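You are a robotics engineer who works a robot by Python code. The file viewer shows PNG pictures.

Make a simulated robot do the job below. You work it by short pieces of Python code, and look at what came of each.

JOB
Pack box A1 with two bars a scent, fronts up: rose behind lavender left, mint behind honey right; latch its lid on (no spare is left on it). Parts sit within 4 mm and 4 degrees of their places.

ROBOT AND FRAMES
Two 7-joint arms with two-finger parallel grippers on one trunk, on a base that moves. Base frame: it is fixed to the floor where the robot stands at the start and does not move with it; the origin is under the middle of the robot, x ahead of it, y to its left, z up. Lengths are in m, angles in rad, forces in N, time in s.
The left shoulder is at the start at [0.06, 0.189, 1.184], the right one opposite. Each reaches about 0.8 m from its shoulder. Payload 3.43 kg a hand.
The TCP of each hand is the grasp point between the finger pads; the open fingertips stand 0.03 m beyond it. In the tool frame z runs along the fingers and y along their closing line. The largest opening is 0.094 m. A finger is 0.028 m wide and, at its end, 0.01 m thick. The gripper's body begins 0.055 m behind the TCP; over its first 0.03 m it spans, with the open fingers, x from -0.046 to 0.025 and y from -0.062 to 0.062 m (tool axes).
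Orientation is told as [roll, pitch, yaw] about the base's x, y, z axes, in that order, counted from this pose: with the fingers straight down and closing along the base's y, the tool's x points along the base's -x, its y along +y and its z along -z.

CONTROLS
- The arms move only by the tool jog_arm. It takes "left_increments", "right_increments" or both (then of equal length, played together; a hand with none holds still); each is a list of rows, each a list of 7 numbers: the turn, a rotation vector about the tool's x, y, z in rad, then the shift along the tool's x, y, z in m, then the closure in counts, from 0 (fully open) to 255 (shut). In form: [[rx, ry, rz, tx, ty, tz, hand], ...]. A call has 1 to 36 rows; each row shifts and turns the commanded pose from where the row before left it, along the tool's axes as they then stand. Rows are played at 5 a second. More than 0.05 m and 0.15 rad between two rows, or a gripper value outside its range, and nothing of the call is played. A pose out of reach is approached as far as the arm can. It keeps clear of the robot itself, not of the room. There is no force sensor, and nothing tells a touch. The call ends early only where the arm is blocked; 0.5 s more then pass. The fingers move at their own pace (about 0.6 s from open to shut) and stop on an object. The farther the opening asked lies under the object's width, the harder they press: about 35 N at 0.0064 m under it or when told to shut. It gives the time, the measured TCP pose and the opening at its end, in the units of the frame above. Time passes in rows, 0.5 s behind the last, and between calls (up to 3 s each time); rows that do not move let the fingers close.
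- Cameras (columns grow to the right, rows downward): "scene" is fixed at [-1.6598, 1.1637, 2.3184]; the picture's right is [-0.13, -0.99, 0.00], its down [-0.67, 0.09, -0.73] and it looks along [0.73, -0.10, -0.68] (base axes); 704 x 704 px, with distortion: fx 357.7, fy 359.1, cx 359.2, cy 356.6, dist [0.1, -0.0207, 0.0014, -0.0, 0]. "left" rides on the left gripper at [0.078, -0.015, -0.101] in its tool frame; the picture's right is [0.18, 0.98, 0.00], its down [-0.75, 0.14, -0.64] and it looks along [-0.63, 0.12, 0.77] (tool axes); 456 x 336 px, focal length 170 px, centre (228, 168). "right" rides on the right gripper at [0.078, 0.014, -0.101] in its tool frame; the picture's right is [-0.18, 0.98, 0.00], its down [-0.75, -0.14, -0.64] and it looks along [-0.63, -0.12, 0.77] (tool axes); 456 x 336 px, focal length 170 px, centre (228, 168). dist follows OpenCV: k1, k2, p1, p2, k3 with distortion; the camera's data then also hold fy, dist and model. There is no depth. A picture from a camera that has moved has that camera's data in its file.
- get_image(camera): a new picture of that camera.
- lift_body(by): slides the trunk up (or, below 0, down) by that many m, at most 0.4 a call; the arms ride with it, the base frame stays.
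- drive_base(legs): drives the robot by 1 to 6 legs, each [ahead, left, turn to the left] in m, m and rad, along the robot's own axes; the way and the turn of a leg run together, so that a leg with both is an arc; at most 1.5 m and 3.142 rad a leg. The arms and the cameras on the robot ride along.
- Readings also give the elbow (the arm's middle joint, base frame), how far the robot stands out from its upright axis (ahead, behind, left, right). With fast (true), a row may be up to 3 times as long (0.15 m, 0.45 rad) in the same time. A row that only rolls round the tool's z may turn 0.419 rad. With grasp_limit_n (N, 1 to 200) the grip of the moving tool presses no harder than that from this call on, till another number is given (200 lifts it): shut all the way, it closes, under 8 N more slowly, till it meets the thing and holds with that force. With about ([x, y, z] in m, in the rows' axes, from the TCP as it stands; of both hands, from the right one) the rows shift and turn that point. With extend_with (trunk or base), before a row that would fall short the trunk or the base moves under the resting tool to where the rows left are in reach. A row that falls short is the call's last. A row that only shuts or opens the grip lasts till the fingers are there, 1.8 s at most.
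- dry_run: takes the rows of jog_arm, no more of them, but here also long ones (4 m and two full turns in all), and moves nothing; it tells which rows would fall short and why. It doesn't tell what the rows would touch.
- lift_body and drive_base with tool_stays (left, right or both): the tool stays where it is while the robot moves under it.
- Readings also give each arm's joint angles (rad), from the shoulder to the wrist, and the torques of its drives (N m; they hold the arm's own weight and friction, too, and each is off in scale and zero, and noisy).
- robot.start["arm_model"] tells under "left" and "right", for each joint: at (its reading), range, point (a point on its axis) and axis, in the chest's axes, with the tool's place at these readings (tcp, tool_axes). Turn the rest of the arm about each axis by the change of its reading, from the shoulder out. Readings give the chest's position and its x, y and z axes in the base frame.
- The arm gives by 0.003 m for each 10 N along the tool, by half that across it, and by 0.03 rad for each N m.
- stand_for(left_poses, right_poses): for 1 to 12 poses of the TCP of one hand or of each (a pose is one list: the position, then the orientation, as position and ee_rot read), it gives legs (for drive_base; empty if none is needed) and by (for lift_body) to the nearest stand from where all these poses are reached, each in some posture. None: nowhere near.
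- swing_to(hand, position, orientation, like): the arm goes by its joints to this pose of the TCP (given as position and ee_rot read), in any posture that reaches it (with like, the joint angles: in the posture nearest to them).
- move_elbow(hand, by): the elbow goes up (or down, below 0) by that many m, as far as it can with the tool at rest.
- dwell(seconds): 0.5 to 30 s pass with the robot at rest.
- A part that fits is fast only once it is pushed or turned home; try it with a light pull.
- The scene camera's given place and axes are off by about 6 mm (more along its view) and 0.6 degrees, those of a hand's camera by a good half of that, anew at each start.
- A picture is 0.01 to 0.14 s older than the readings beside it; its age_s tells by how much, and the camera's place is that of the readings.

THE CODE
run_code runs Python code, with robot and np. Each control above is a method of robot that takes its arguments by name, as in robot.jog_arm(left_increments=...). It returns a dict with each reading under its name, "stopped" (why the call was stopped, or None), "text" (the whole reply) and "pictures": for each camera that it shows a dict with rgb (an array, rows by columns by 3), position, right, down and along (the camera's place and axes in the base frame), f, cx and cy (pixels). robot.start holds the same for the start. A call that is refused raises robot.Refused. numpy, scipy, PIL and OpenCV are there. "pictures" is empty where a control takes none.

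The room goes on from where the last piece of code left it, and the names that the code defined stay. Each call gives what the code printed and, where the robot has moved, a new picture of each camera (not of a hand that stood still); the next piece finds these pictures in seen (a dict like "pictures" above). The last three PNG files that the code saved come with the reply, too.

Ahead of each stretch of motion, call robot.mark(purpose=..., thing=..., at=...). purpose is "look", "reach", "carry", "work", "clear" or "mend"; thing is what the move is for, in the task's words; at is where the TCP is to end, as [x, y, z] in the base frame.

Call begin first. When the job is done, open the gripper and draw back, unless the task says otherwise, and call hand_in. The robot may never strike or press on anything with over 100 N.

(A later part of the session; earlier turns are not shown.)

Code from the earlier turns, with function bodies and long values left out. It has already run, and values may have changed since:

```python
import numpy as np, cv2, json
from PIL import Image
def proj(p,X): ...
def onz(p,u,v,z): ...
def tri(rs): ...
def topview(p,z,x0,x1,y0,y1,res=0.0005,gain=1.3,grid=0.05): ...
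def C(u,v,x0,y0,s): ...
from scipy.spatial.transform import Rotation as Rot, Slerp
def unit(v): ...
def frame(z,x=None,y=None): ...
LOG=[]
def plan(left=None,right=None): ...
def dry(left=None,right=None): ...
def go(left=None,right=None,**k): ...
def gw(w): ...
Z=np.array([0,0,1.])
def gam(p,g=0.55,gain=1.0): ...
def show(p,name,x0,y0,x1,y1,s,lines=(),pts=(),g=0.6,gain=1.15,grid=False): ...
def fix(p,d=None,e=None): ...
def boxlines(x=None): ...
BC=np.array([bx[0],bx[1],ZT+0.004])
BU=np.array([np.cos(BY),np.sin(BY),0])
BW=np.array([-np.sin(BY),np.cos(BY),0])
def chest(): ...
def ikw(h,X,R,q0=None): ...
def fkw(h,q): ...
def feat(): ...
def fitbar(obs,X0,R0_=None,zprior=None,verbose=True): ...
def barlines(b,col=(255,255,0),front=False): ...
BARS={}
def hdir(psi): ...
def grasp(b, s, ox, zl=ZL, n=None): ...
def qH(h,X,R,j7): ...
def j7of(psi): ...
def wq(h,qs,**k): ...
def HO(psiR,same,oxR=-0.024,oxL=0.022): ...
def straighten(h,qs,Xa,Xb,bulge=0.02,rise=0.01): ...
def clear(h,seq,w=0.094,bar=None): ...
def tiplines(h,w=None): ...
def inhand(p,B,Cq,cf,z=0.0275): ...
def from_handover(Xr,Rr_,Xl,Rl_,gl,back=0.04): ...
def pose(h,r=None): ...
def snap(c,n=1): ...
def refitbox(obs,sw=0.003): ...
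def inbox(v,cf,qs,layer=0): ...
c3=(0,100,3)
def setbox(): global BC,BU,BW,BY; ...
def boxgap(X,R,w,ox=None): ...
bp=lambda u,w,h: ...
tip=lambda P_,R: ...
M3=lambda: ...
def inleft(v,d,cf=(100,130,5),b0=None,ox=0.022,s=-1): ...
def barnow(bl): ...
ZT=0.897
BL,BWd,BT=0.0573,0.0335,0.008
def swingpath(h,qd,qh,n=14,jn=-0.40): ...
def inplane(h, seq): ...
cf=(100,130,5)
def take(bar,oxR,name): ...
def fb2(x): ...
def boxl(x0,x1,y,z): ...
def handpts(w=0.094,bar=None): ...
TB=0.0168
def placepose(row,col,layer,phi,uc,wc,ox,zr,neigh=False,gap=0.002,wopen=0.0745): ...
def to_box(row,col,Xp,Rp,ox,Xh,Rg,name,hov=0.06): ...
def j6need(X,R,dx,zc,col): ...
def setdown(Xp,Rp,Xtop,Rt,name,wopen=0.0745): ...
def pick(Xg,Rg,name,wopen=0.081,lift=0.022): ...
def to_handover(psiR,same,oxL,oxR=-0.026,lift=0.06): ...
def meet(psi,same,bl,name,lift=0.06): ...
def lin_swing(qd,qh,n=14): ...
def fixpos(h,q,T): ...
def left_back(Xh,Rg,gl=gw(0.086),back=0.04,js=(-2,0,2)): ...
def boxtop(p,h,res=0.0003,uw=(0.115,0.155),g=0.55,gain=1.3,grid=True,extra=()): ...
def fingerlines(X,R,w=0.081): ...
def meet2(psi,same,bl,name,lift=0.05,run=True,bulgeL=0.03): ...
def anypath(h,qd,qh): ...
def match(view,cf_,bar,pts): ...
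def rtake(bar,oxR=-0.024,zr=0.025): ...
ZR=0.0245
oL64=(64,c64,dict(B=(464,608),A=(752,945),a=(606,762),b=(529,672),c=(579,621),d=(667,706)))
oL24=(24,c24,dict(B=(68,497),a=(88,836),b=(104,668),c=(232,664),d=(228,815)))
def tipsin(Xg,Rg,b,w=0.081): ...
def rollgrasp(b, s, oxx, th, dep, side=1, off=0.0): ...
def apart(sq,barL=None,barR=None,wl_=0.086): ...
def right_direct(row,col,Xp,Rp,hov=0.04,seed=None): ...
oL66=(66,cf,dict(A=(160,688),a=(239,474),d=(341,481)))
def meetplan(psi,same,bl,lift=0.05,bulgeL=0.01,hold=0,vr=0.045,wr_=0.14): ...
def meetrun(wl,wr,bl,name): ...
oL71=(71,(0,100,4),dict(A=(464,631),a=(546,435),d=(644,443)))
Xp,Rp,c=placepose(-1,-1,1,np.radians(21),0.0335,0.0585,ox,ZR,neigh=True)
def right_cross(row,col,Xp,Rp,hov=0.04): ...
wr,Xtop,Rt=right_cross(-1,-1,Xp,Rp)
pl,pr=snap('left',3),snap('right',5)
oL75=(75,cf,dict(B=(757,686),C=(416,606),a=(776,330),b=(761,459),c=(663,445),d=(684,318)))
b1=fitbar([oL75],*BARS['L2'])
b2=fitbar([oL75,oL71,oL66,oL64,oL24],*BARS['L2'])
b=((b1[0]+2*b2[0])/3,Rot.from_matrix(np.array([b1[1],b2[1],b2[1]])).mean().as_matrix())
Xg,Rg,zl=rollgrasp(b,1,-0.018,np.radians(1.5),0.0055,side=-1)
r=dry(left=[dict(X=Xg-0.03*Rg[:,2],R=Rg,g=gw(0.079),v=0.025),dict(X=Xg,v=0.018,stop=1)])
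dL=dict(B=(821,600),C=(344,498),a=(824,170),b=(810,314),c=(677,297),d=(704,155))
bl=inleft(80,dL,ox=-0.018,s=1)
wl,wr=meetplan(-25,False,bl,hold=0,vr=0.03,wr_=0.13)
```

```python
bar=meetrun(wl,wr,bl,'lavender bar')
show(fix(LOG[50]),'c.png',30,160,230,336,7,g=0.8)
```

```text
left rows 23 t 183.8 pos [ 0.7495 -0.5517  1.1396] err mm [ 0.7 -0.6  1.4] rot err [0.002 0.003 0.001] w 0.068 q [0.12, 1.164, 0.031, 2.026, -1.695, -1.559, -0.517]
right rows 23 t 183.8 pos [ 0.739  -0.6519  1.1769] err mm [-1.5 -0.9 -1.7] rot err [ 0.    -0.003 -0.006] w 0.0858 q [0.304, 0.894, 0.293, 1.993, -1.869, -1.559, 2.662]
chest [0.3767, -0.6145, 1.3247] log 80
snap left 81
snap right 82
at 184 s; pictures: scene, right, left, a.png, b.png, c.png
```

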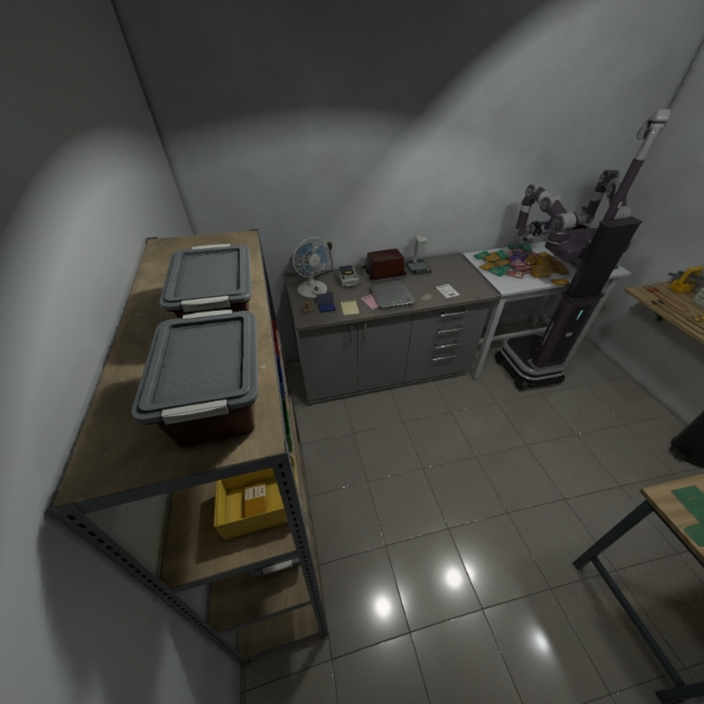

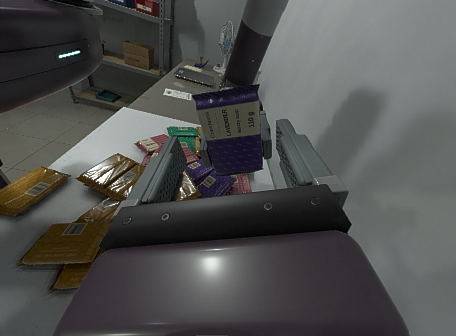

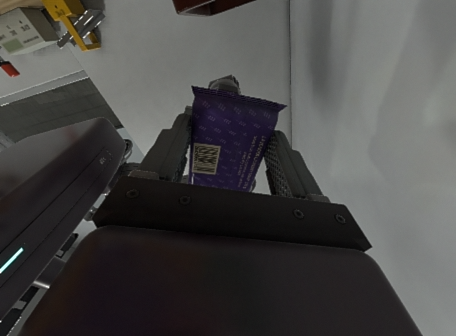

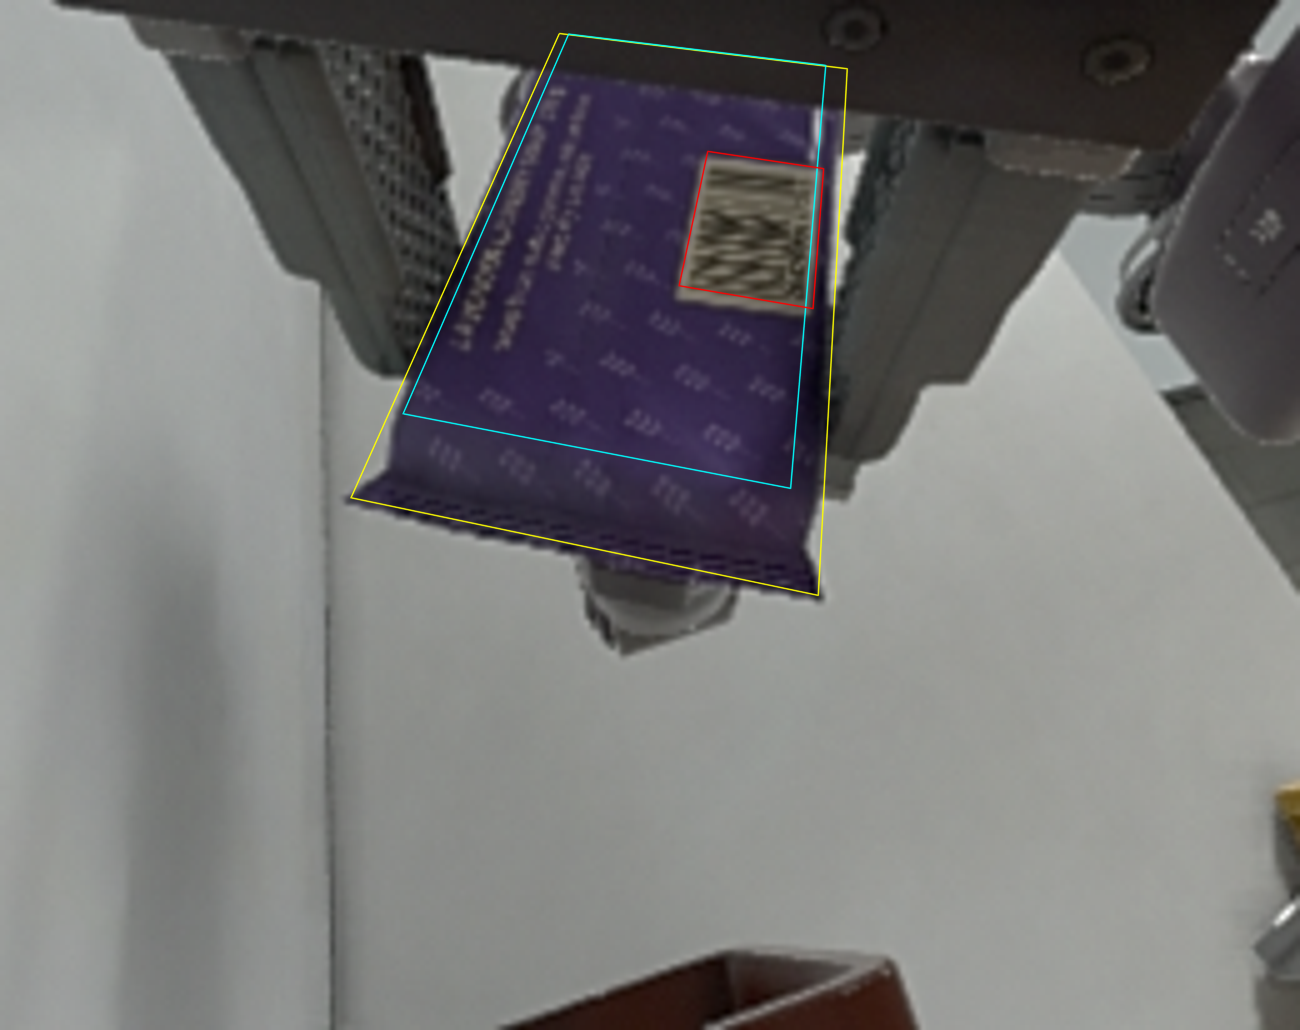

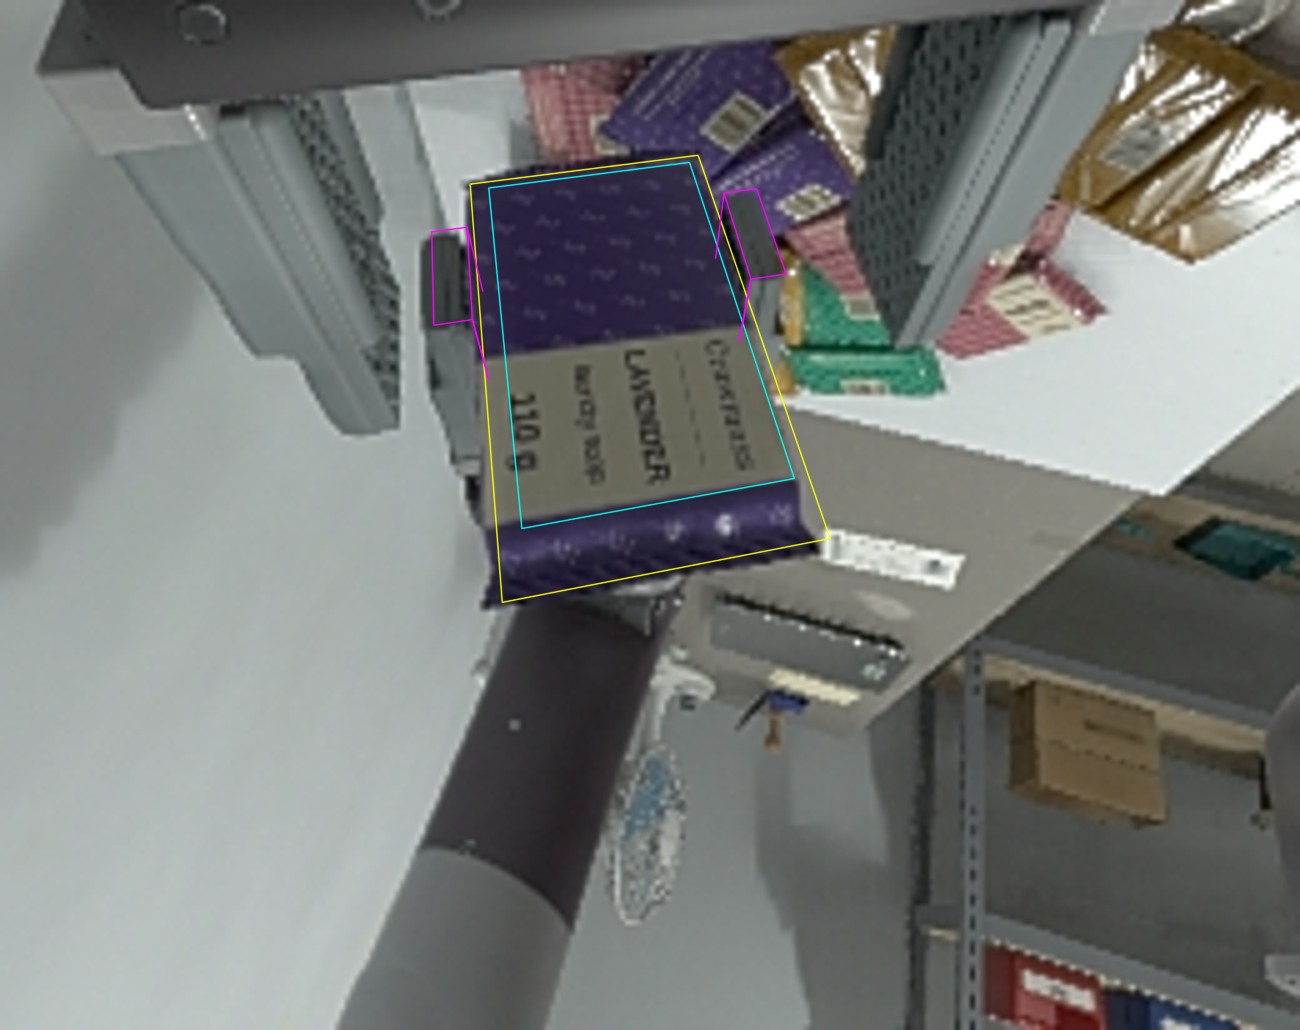

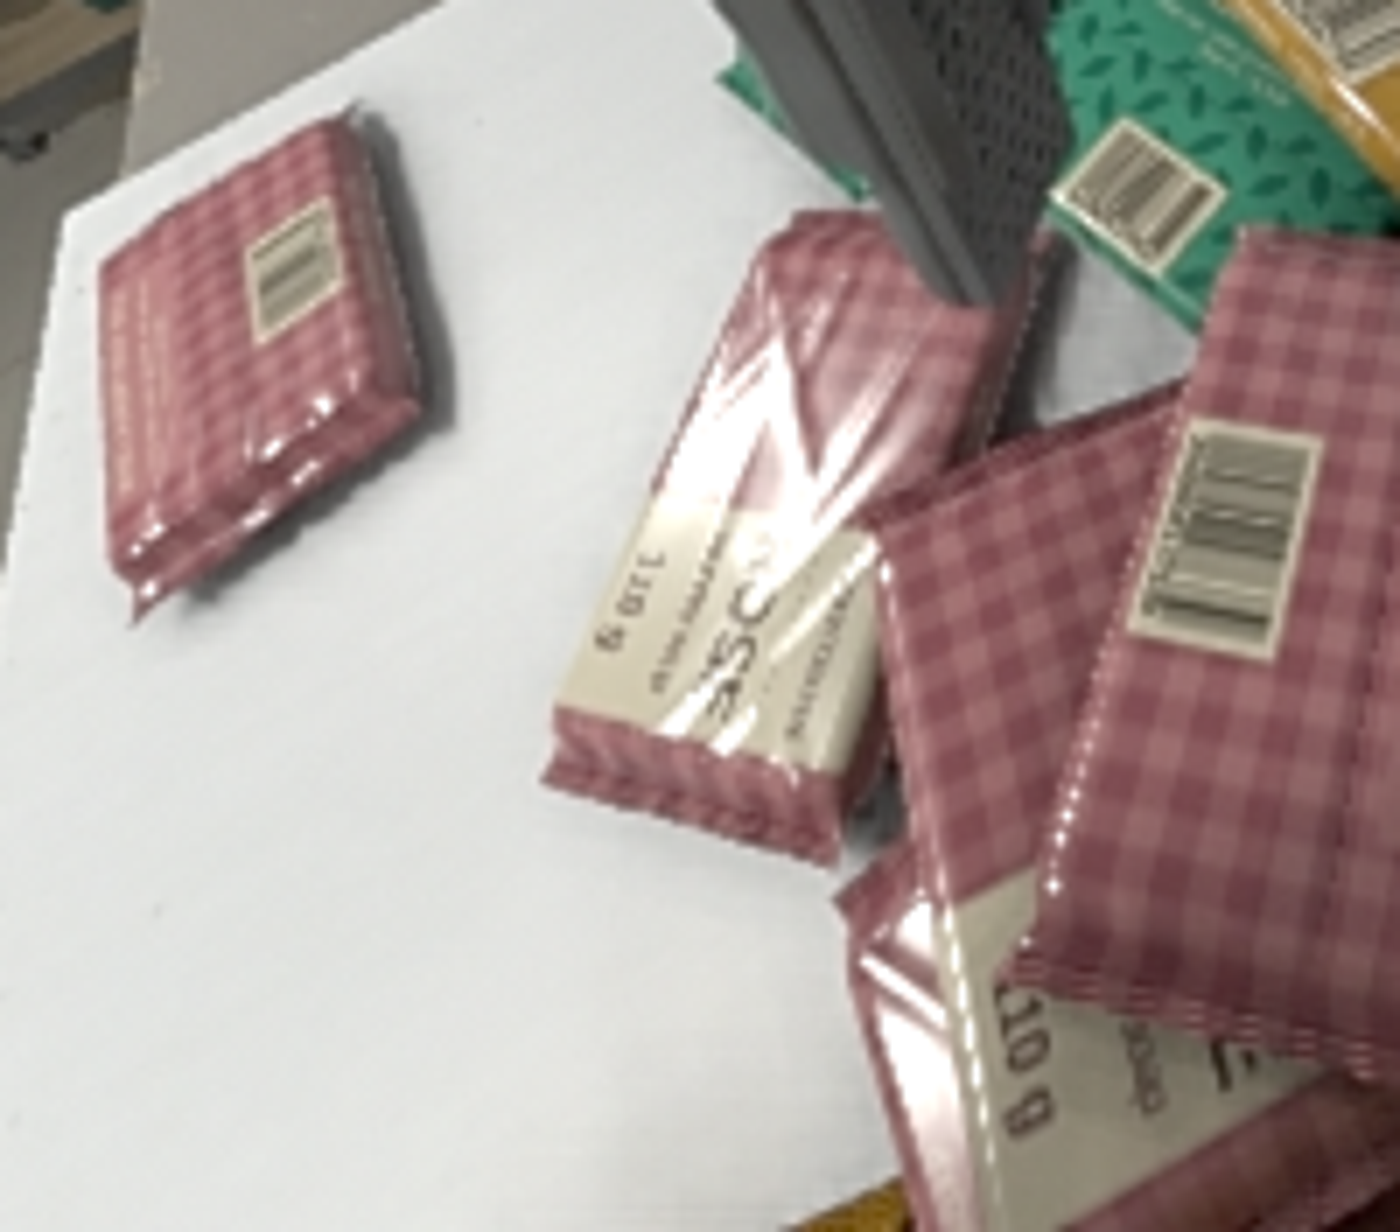

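```python
dR=match(82,cf,bar,[(481,611),(826,545),(463,181),(696,150)]);print(dR)
b2=fitbar([(81,cf,dL),(82,cf,dR)],*bar)
XL_,RL_=pose('left');print('in left',RL_.T@(b2[0]-XL_),(RL_.T@b2[1]).round(3))
p=take(b2,-0.025,'lavender bar')
show(fix(p),'a.png',100,130,360,336,5,barlines(b2,front=True)+tiplines('left'),g=0.8)
for i,q in enumerate(LOG):
    if q['cam']=='scene':continue
    p_=fix(q);X_=np.array([[0.53,-0.299,0.905]]);d=(X_[0]-p_['position']);uv=proj(p_,X_)[0]
    if d@p_['along']>0 and 20<uv[0]<436 and 20<uv[1]<200: print(i,q['cam'],uv.round(0),np.linalg.norm(d).round(2),p_['position'].round(2))
```

```text
{'D': (481, 611), 'A': (826, 545), 'C': (463, 181), 'B': (696, 150)}
c [ 0.7447 -0.5745  1.1554] x [ 0.42   0.079 -0.904] y [-0.898 -0.107 -0.427] n [-0.131  0.991  0.026] sd [0.3 1.1 0.7] [1.3 0.5 1.6] res 3.3 1.26
in left [-0.0185 -0.0002  0.0223] [[ 0.999  0.008 -0.031]
 [ 0.007 -1.    -0.013]
 [-0.031  0.013 -0.999]]
move [-0.0009  0.0023  0.0505] left tcp in right [-0.044   0.0004  0.0464]
rows [6]
every row is in reach
right rows 6 t 185.9 pos [ 0.7366 -0.6005  1.1787] err mm [-0.8  0.1  1.1] rot err [-0.002  0.004  0.   ] w 0.0682 q [0.138, 0.901, 0.304, 1.995, -1.728, -1.58, 2.655]
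chest [0.3768, -0.6141, 1.3247] log 82
snap right 83
0 left [ 53. 108.] 0.51 [0.34 0.02 1.24]
1 right [289. 199.] 0.57 [ 0.09 -0.41  1.25]
2 left [311.  61.] 0.52 [ 0.52 -0.51  1.38]
8 left [ 63. 134.] 0.34 [ 0.61 -0.04  1.1 ]
9 left [ 22. 154.] 0.3 [ 0.62 -0.05  1.04]
11 right [128.  99.] 0.58 [ 0.64 -0.77  1.21]
12 right [119. 106.] 0.53 [ 0.64 -0.72  1.22]
14 right [119. 106.] 0.53 [ 0.64 -0.72  1.22]
44 left [307. 105.] 0.28 [ 0.66 -0.41  1.12]
50 left [308. 106.] 0.28 [ 0.66 -0.41  1.12]
73 right [163. 149.] 0.62 [ 0.74 -0.76  1.26]
74 right [151. 163.] 0.57 [ 0.73 -0.7   1.26]
75 left [39. 97.] 0.43 [ 0.83 -0.5   1.12]
82 right [156. 144.] 0.61 [ 0.73 -0.76  1.26]
83 right [153. 156.] 0.58 [ 0.73 -0.71  1.26]
at 186 s; pictures: scene, right, a.png
```

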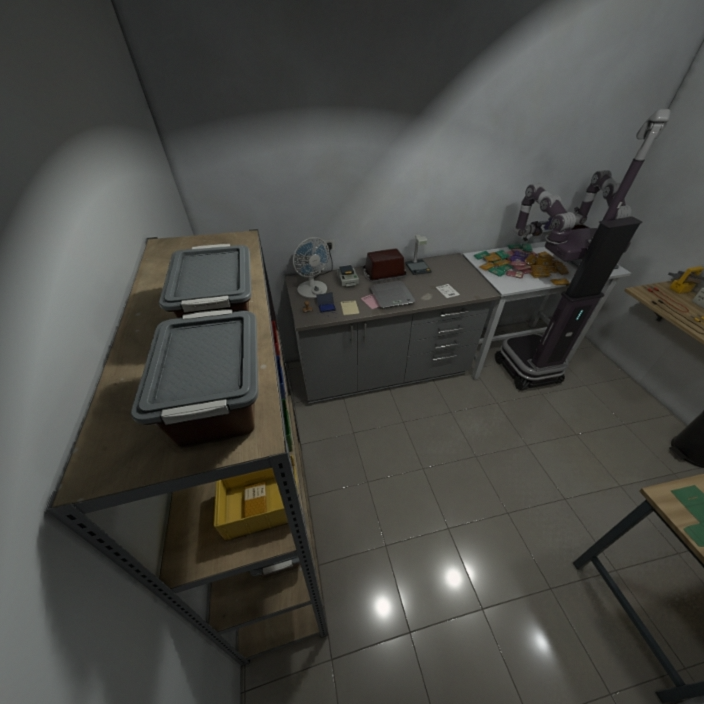

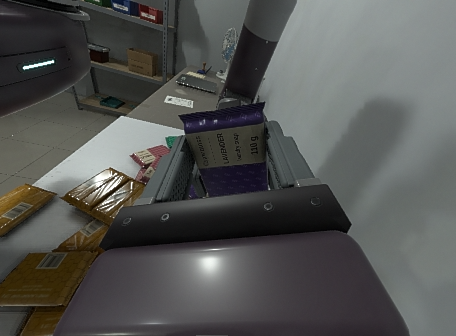

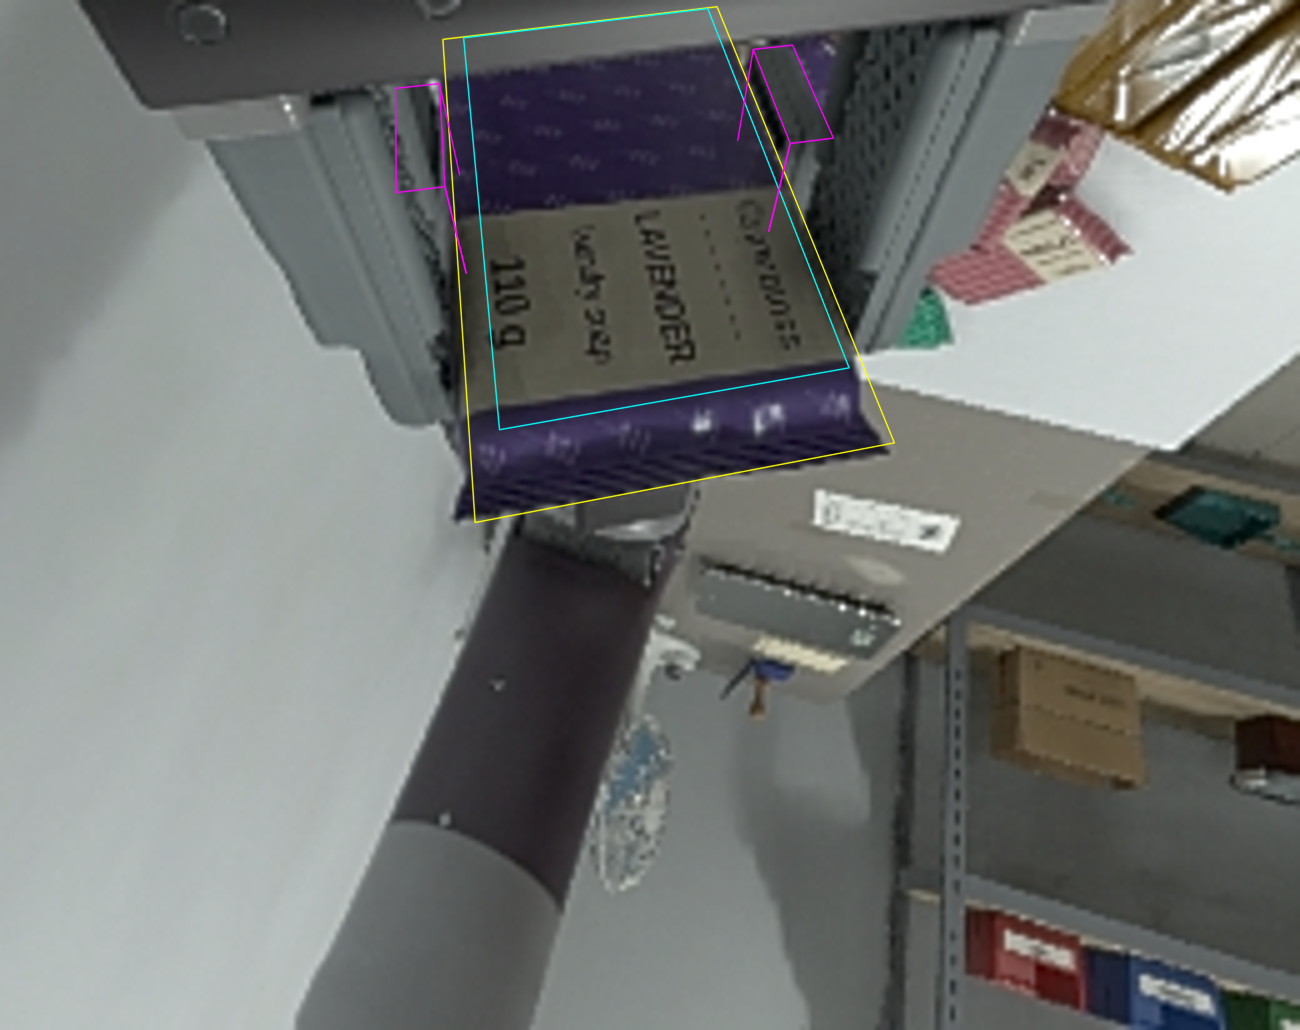

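```python
Pn=inhand(LOG[83],(454,520),(892,453),cf,ZR);ox=Pn[:,0].mean()-BL;print('ox',ox)
c50=(30,160,7)
Q=np.array([onz(fix(LOG[50]),*C(*q,*c50),ZT+BT) for q in[(540,782),(838,866),(793,213),(1062,232)]]);print(Q)
Q2=np.array([onz(fix(LOG[35]),*C(*q,*c3),ZT+BT) for q in[(1140,605),(992,465)]]);print(Q2)
print('R4 corner',tri([(fix(LOG[50]),*C(862,515,*c50)),(fix(LOG[35]),*C(980,548,*c3))]) if False else '')
ims=[topview(gam(fix(LOG[i]),0.8,1.0),0.909,0.45,0.66,-0.38,-0.18,res=0.0004,gain=1.0,grid=0.02) for i in(50,35,8,57,40,62)]
h=min(i.shape[0] for i in ims);w_=min(i.shape[1] for i in ims);ims=[i[:h,:w_] for i in ims]
Image.fromarray(np.vstack([np.hstack(ims[:3]),np.hstack(ims[3:])])).save('a.png')
```

```text
near end in tool [[ 0.0322  0.035   0.0245]
 [ 0.0338 -0.0344  0.0245]]
ox -0.02428811093272091
[[ 0.4688 -0.3274  0.905 ]
 [ 0.5246 -0.3638  0.905 ]
 [ 0.5305 -0.2317  0.905 ]
 [ 0.59   -0.2687  0.905 ]]
[[ 0.466  -0.3297  0.905 ]
 [ 0.5203 -0.3687  0.905 ]]
R4 corner
at 186 s; pictures: a.png
```

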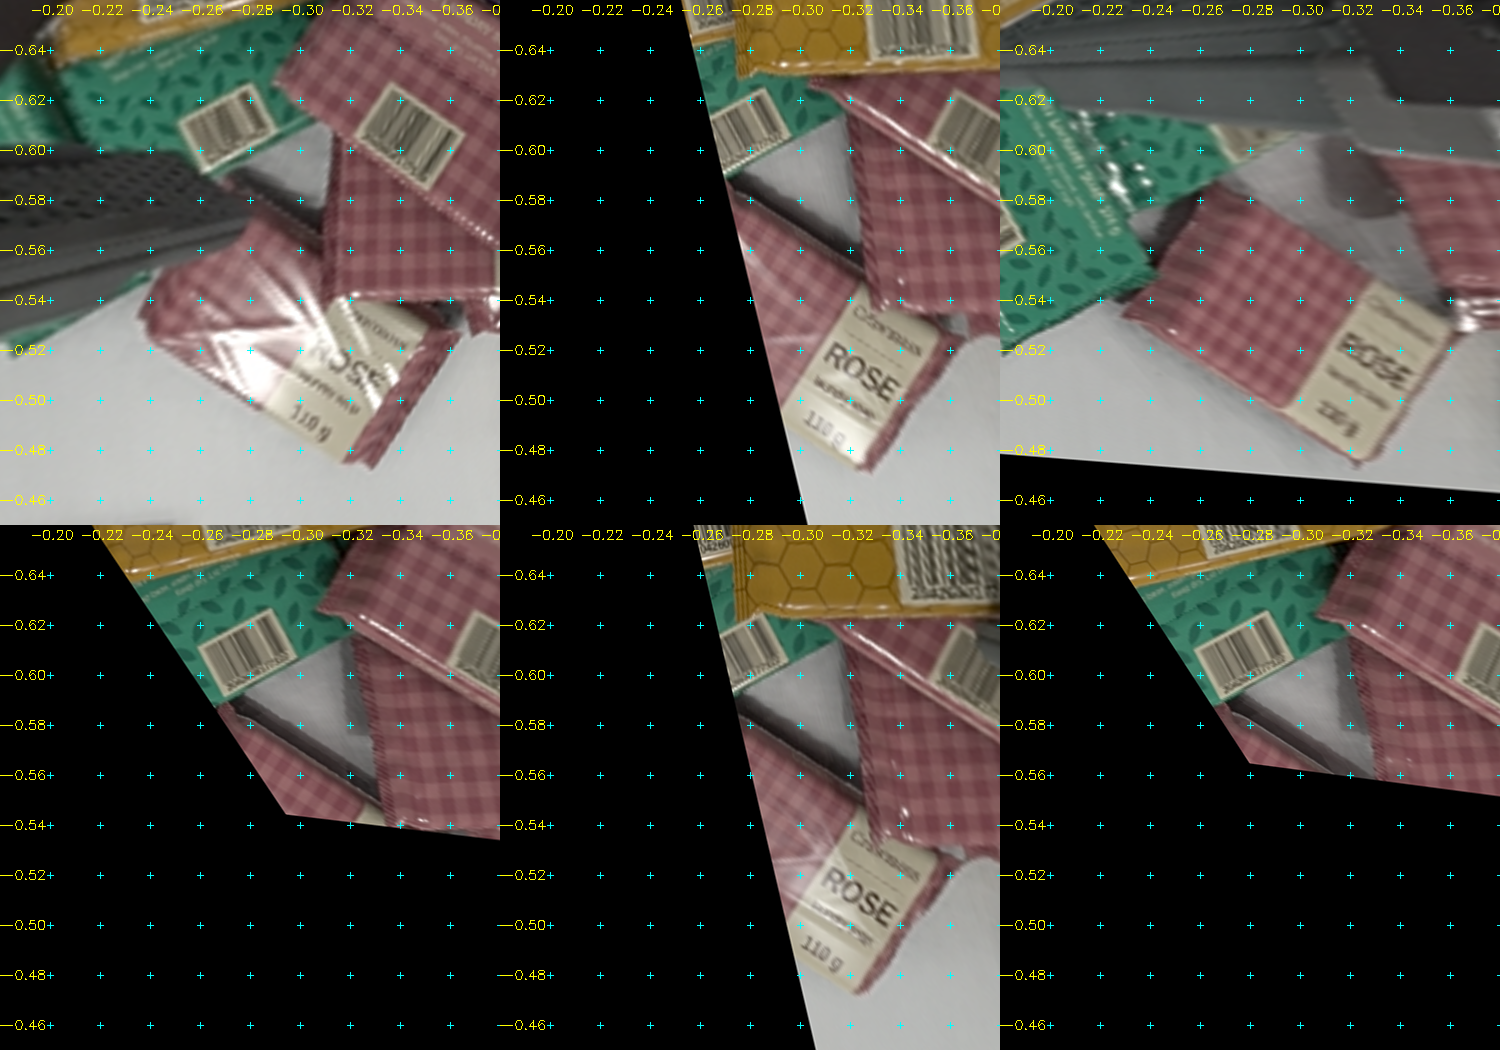

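```python
cR1=Q.mean(0);cR1[2]=ZT+BT;dR1=unit((Q[2]+Q[3]-Q[0]-Q[1])*[1,1,0]);print(cR1,dR1)
def r1grasp(c,d,s=0.029,pitch=np.radians(3),dep=0.0052):
    z=-Z*np.cos(pitch)+d*np.sin(pitch);R=frame(z,x=-d)
    tipc=c+s*d-dep*Z
    return tipc-0.03*R[:,2],R
Xg,Rg=r1grasp(cR1,dR1);print(Xg,ikw('left',Xg,Rg,[0.6,0.5,0.6,1.6,0,0.3,0.5]))
# the left hand's set-down
for pit in(5,7):
    ph=np.radians(23);z=unit(-Z*np.cos(ph)+BU*np.sin(ph)+BW*np.tan(np.radians(pit)));Rl_=frame(z,x=-BW)
    Xl_=BC+0.0335*BU+(0.0585+0.029)*BW+0.059*Z-0.0245*z
    print(pit,ikw('left',Xl_,Rl_,[-0.7,1.0,0.2,1.2,0.8,0.5,0]),boxgap(Xl_,Rl_,0.0745))
for ph,uc in((21,0.0315),(22,0.0315),(24,0.0315)):
    Xp,Rp,c=placepose(-1,1,1,np.radians(ph),uc,0.0585,ox,ZR)
    print(ph,uc,boxgap(Xp,Rp,0.0745,ox),ikw('right',Xp,Rp,[0.3,1,0.3,1.3,0,0.6,-1.5])[0].round(2),ikw('right',Xp+0.04*Z,Rp,[0.3,1,0.3,1.3,0,0.6,-1.5])[0].round(2))
Xp,Rp,c=placepose(-1,1,1,np.radians(20),0.0315,0.0585,ox,ZR)
wr,Xtop,Rt=right_cross(-1,1,Xp,Rp)
Xh=Xg+0.065*Z
wl=left_back(Xh,Rg,js=(0,0.7))
st,sq=plan(left=wl,right=wr)
print('gaps',[boxgap(X,R,0.069,ox) for X,R,g in sq['right']][-12:])
cl=clear('left',sq['left']);cr=clear('right',sq['right'],0.069,ox);print('left min',cl[:,0].round(3),cl[:,2].max(),'right',cr[:,1].round(3));print(apart(sq,None,ox))
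r=dry(left=wl,right=wr)
```

```text
[ 0.5285 -0.2979  0.905 ] [0.5547 0.832  0.    ]
[ 0.5437 -0.2751  0.9298] (array([ 0.7253,  0.6093,  1.0886,  1.7978,  0.0191, -0.4075,  0.1319]), np.float64(8.719249052461531e-06))
5 (array([-0.9483,  1.4925, -0.0372,  0.8282,  2.5848, -0.7995, -0.1499]), np.float64(3.904390652509886e-05)) [[4.3, 5.8, 34.4]]
7 (array([-0.9553,  1.542 , -0.0613,  0.7546,  2.6002, -0.8779, -0.1725]), np.float64(4.464303801619773e-05)) [[4.1, 18.3, 33.9]]
bar centre height 0.0409 free fall 0.0042
21 0.0315 [[4.1, 49.2, 18.8], [14.3, 2.7, 21.0]] [ 0.21  1.07  0.33  1.34 -0.15  0.75 -1.73] [ 0.21  0.96  0.33  1.42 -0.14  0.79 -1.74]
bar centre height 0.0416 free fall 0.0045
22 0.0315 [[4.5, 49.1, 18.8], [14.6, 2.7, 21.3]] [ 0.21  1.08  0.32  1.33 -0.15  0.78 -1.73] [ 0.21  0.97  0.32  1.4  -0.14  0.82 -1.74]
bar centre height 0.043 free fall 0.0049
24 0.0315 [[5.4, 49.1, 18.8], [15.1, 2.8, 21.7]] [ 0.21  1.11  0.31  1.3  -0.15  0.84 -1.73] [ 0.21  1.    0.3   1.37 -0.15  0.87 -1.73]
bar centre height 0.0401 free fall 0.004
left end [ 0.73  0.44  0.72  2.27  0.02 -0.35  0.13] twist 2.44
gaps [[None, None], [None, None], [None, None], [None, None], [None, None], [None, None], [None, None], [None, None], [[74.7, 83.0, 129.2], [85.0, 15.4, 129.2]], [[18.7, 79.3, 97.6], [27.0, 11.8, 98.0]], [[15.2, 76.0, 69.7], [23.1, 8.5, 70.6]], [[13.9, 74.8, 59.7], [21.8, 7.4, 60.8]]]
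left min [1.022 1.022 1.026 1.037 1.052 1.069 1.086 1.103 1.106 1.104 1.102 1.098 1.092 1.087 1.081 1.074 1.068 1.061 1.054 1.046 1.039 1.031 1.024 1.016 1.008 1.001
 0.994 0.975 0.964 0.964 0.964 0.964 0.964 0.964 0.964 0.964 0.964 0.964 0.964 0.964 0.964] 0.4670215088629136 right [1.138 1.131 1.13  1.136 1.141 1.147 1.144 1.148 1.154 1.124 1.134 1.135 1.14  1.133 1.127 1.123 1.123 1.123 1.124 1.127 1.126 1.121 1.117 1.114 1.111 1.109
 1.108 1.107 1.105 1.098 1.09  1.089 1.09  1.092 1.095 1.085 1.061 1.03  0.999 0.971 0.961]
[0.02  0.015 0.046 0.068 0.083 0.094 0.107 0.124 0.143 0.164 0.181 0.195 0.21  0.227 0.245 0.265 0.285 0.305 0.324 0.343 0.361 0.378 0.394 0.405 0.412 0.414
 0.422 0.429 0.432 0.438 0.444 0.449 0.453 0.458 0.463 0.467 0.47  0.472 0.476 0.48  0.482]
rows [41, 41]
Traceback (most recent call last):
  File "code103", line 22, in <module>
    r=dry(left=wl,right=wr)
Refused: the rows must be a list of 1 to 36 entries
at 186 s; pictures: none, as the robot has not moved
```

```python
Xp,Rp,c=placepose(-1,1,1,np.radians(22),0.0315,0.0585,ox,ZR)
wr,Xtop,Rt=right_cross(-1,1,Xp,Rp);wdown=wr[-1];wr=wr[:-1]
X,R=pose('left');Xs=X-0.04*R[:,2];qh_,_=ikw('left',Xs,R);Xl=Xh+0.03*Z
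qt,e=ikw('left',Xl,Rg,[0.7,0.45,0.75,2.2,0,-0.35,0.13]);print(qt,e)
qs0=lin_swing(qh_,qt,12);ql=[]
for i,q in enumerate(qs0):
    s=i/11;T=Xs+(Xl-Xs)*s+np.sin(np.pi*s)*np.array([0.045,0.03,0.025]);ql.append(fixpos('left',q,T))
for q in ql:print(q.round(2),fkw('left',q)[0].round(3))
wl=[dict(g=gw(0.086),hold=1)]+wq('left',ql);wl[1].update(X=Xs,R=R,T=1.0);wl[-1].update(X=Xl,R=Rg);wl.append(dict(X=Xh))
st,sq=plan(left=wl,right=wr)
cl=clear('left',sq['left']);cr=clear('right',sq['right'],0.069,ox);print('left min',cl[:,0].round(3),cl[:,2].max(),'right',cr[:,1].min().round(3));print(apart(sq,None,ox)[:8])
r=dry(left=wl,right=wr)
```

```text
bar centre height 0.0416 free fall 0.0045
[ 0.7254  0.4185  0.7556  2.2491  0.023  -0.335   0.1275] 4.123782744272917e-07
[ 0.24  1.17  0.02  2.   -1.81 -1.56 -0.48] [ 0.746 -0.512  1.14 ]
[ 0.36  1.05  0.13  2.15 -1.65 -1.45 -0.42] [ 0.74  -0.482  1.136]
[ 0.46  0.93  0.22  2.27 -1.48 -1.33 -0.37] [ 0.733 -0.453  1.132]
[ 0.52  0.81  0.28  2.36 -1.31 -1.22 -0.31] [ 0.725 -0.425  1.127]
[ 0.56  0.69  0.34  2.43 -1.14 -1.11 -0.26] [ 0.713 -0.398  1.121]
[ 0.57  0.59  0.39  2.47 -0.98 -1.   -0.2 ] [ 0.698 -0.375  1.112]
[ 0.57  0.51  0.44  2.49 -0.81 -0.89 -0.15] [ 0.68  -0.353  1.102]
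[ 0.57  0.46  0.49  2.48 -0.64 -0.78 -0.09] [ 0.658 -0.334  1.089]
[ 0.58  0.42  0.55  2.46 -0.48 -0.67 -0.04] [ 0.633 -0.317  1.075]
[ 0.59  0.4   0.61  2.41 -0.31 -0.56  0.02] [ 0.605 -0.302  1.059]
[ 0.64  0.4   0.68  2.34 -0.14 -0.45  0.07] [ 0.575 -0.288  1.042]
[ 0.73  0.42  0.76  2.25  0.02 -0.33  0.13] [ 0.544 -0.275  1.025]
left min [1.022 1.022 1.023 1.025 1.029 1.035 1.044 1.053 1.064 1.074 1.084 1.085 1.077 1.07  1.062 1.054 1.045 1.037 1.029 1.022 1.015 1.008 1.002 0.995 0.976 0.964
 0.964 0.964 0.964 0.964 0.964 0.964 0.964 0.964 0.964 0.964 0.964] 0.46702287253294716 right 1.087
[0.02  0.016 0.047 0.067 0.08  0.091 0.103 0.119]
rows [37, 37]
Traceback (most recent call last):
  File "code104", line 12, in <module>
    r=dry(left=wl,right=wr)
Refused: the rows must be a list of 1 to 36 entries
at 186 s; pictures: none, as the robot has not moved
```

```python
for w in wr[1:]: w['w']=0.148
ql=[]
for i,q in enumerate(qs0):
    s=i/11;T=Xs+(Xl-Xs)*s+np.sin(np.pi*s)*np.array([0.06,0.055,0.015]);ql.append(fixpos('left',q,T))
print(max(q[3] for q in ql))
wl=[dict(g=gw(0.086),hold=1)]+wq('left',ql);wl[1].update(X=Xs,R=R,T=1.0);wl[-1].update(X=Xl,R=Rg);wl.append(dict(X=Xh))
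st,sq=plan(left=wl,right=wr)
cl=clear('left',sq['left']);cr=clear('right',sq['right'],0.069,ox);print('left min',cl[:,0].min().round(3),cl[:,2].max(),'right',cr[:,1].min().round(3));print(apart(sq,None,ox)[:8])
r=dry(left=wl,right=wr);assert 'every row' in r['text']
robot.mark(purpose="carry",thing="lavender bar",at=[float(a) for a in Xp])
r=go(left=wl,right=wr)
pl,pr=snap('left',3),snap('right',5)
bR1=(cR1,np.stack([dR1,np.cross(-Z,dR1),-Z],1))
show(fix(pl),'a.png',100,130,360,336,5,barlines(bR1,front=True)+fingerlines(Xg,Rg,0.076),g=0.8)
show(fix(pr),'b.png',0,100,456,336,3,boxlines(),g=0.5,gain=1.3)
Image.fromarray(boxtop(fix(pr),BT+TB,res=0.00025,uw=(0.1,0.14))).save('c.png')
```

```text
2.409702013447354
left min 0.964 0.46702287253294716 right 1.087
[0.02  0.016 0.047 0.069 0.086 0.1   0.114 0.133]
rows [36, 36]
left hand would fall short: row 23 (row 23: the arm would meet the robot's body; short by 0.004 m and 0.035 rad; another posture of the arm reaches the last pose; with extend_with the robot looks for a place from which the rows are in reach)
Traceback (most recent call last):
  File "code105", line 9, in <module>
    r=dry(left=wl,right=wr);assert 'every row' in r['text']
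                                   ^^^^^^^^^^^^^^^^^^^^^^^^
AssertionError
at 186 s; pictures: scene
```

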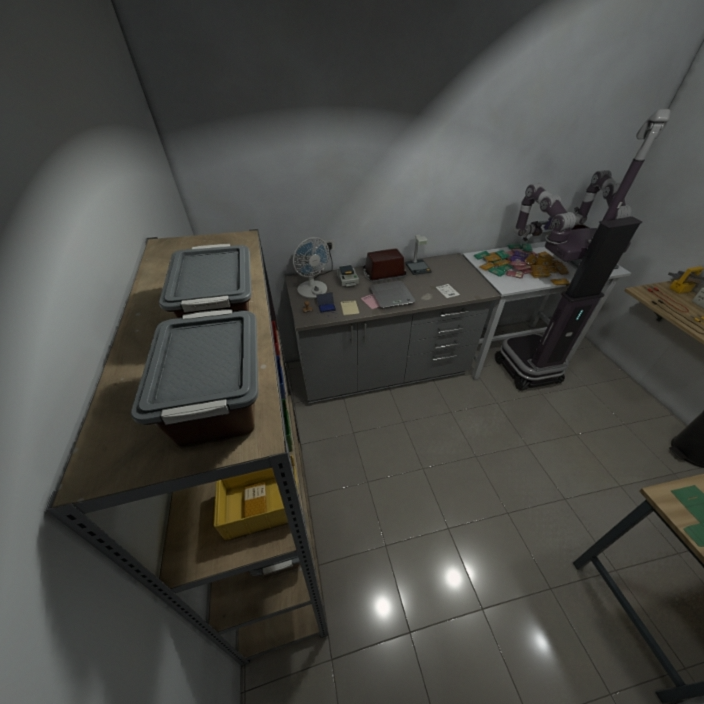

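```python
Xh=Xg+0.058*Z
qt,e=ikw('left',Xh,Rg,[0.7,0.45,0.75,2.2,0,-0.35,0.13]);qs0=lin_swing(qh_,qt,12);ql=[]
for i,q in enumerate(qs0):
    s=i/11;T=Xs+(Xh-Xs)*s+np.sin(np.pi*s)*np.array([0.06,0.06,0.025]);ql.append(fixpos('left',q,T))
wl=[dict(g=gw(0.086),hold=1)]+wq('left',ql);wl[1].update(X=Xs,R=R,T=1.0);wl[-1].update(X=Xh,R=Rg)
st,sq=plan(left=wl,right=wr)
cl=clear('left',sq['left']);cr=clear('right',sq['right'],0.069,ox);print('left',[(X_[:2].round(2).tolist(),round(float(z_),3)) for (X_,_,_),z_ in zip(sq['left'],cl[:,0])][14:26],'right',cr[:,1].min().round(3));print(apart(sq,None,ox)[:8])
r=dry(left=wl,right=wr);assert 'every row' in r['text']
robot.mark(purpose="carry",thing="lavender bar",at=[float(a) for a in Xp])
r=go(left=wl,right=wr)
pl,pr=snap('left',3),snap('right',5)
bR1=(cR1,np.stack([dR1,np.cross(-Z,dR1),-Z],1))
show(fix(pl),'a.png',100,130,360,336,5,barlines(bR1,front=True)+fingerlines(Xg,Rg,0.076),g=0.8)
show(fix(pr),'b.png',0,100,456,336,3,boxlines(),g=0.5,gain=1.3)
Image.fromarray(boxtop(fix(pr),BT+TB,res=0.00025,uw=(0.1,0.14))).save('c.png')
```

```text
left [([0.7, -0.33], 1.049), ([0.69, -0.32], 1.039), ([0.68, -0.31], 1.029), ([0.66, -0.3], 1.019), ([0.65, -0.3], 1.009), ([0.63, -0.29], 0.999), ([0.61, -0.29], 0.99), ([0.59, -0.28], 0.981), ([0.58, -0.28], 0.973), ([0.56, -0.28], 0.965), ([0.55, -0.28], 0.959), ([0.54, -0.28], 0.957)] right 1.087
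[0.02  0.015 0.046 0.068 0.085 0.099 0.113 0.131]
rows [36, 36]
every row is in reach
left rows 36 t 193.8 pos [ 0.5414 -0.2743  0.9872] err mm [-2.3  0.8 -0.6] rot err [-0.001 -0.009 -0.003] w 0.0861 q [0.738, 0.775, 0.471, 2.367, 0.003, -0.529, 0.131]
right rows 36 t 193.8 pos [ 0.8201 -0.853   1.1252] err mm [-1.3  0.   0.2] rot err [ 0.001 -0.004 -0.003] w 0.0682 q [0.241, 0.515, 0.321, 1.726, -0.068, 0.717, -1.829]
chest [0.3781, -0.6136, 1.3173] log 83
snap left 84
snap right 85
at 194 s; pictures: scene, right, left, a.png, b.png, c.png
```

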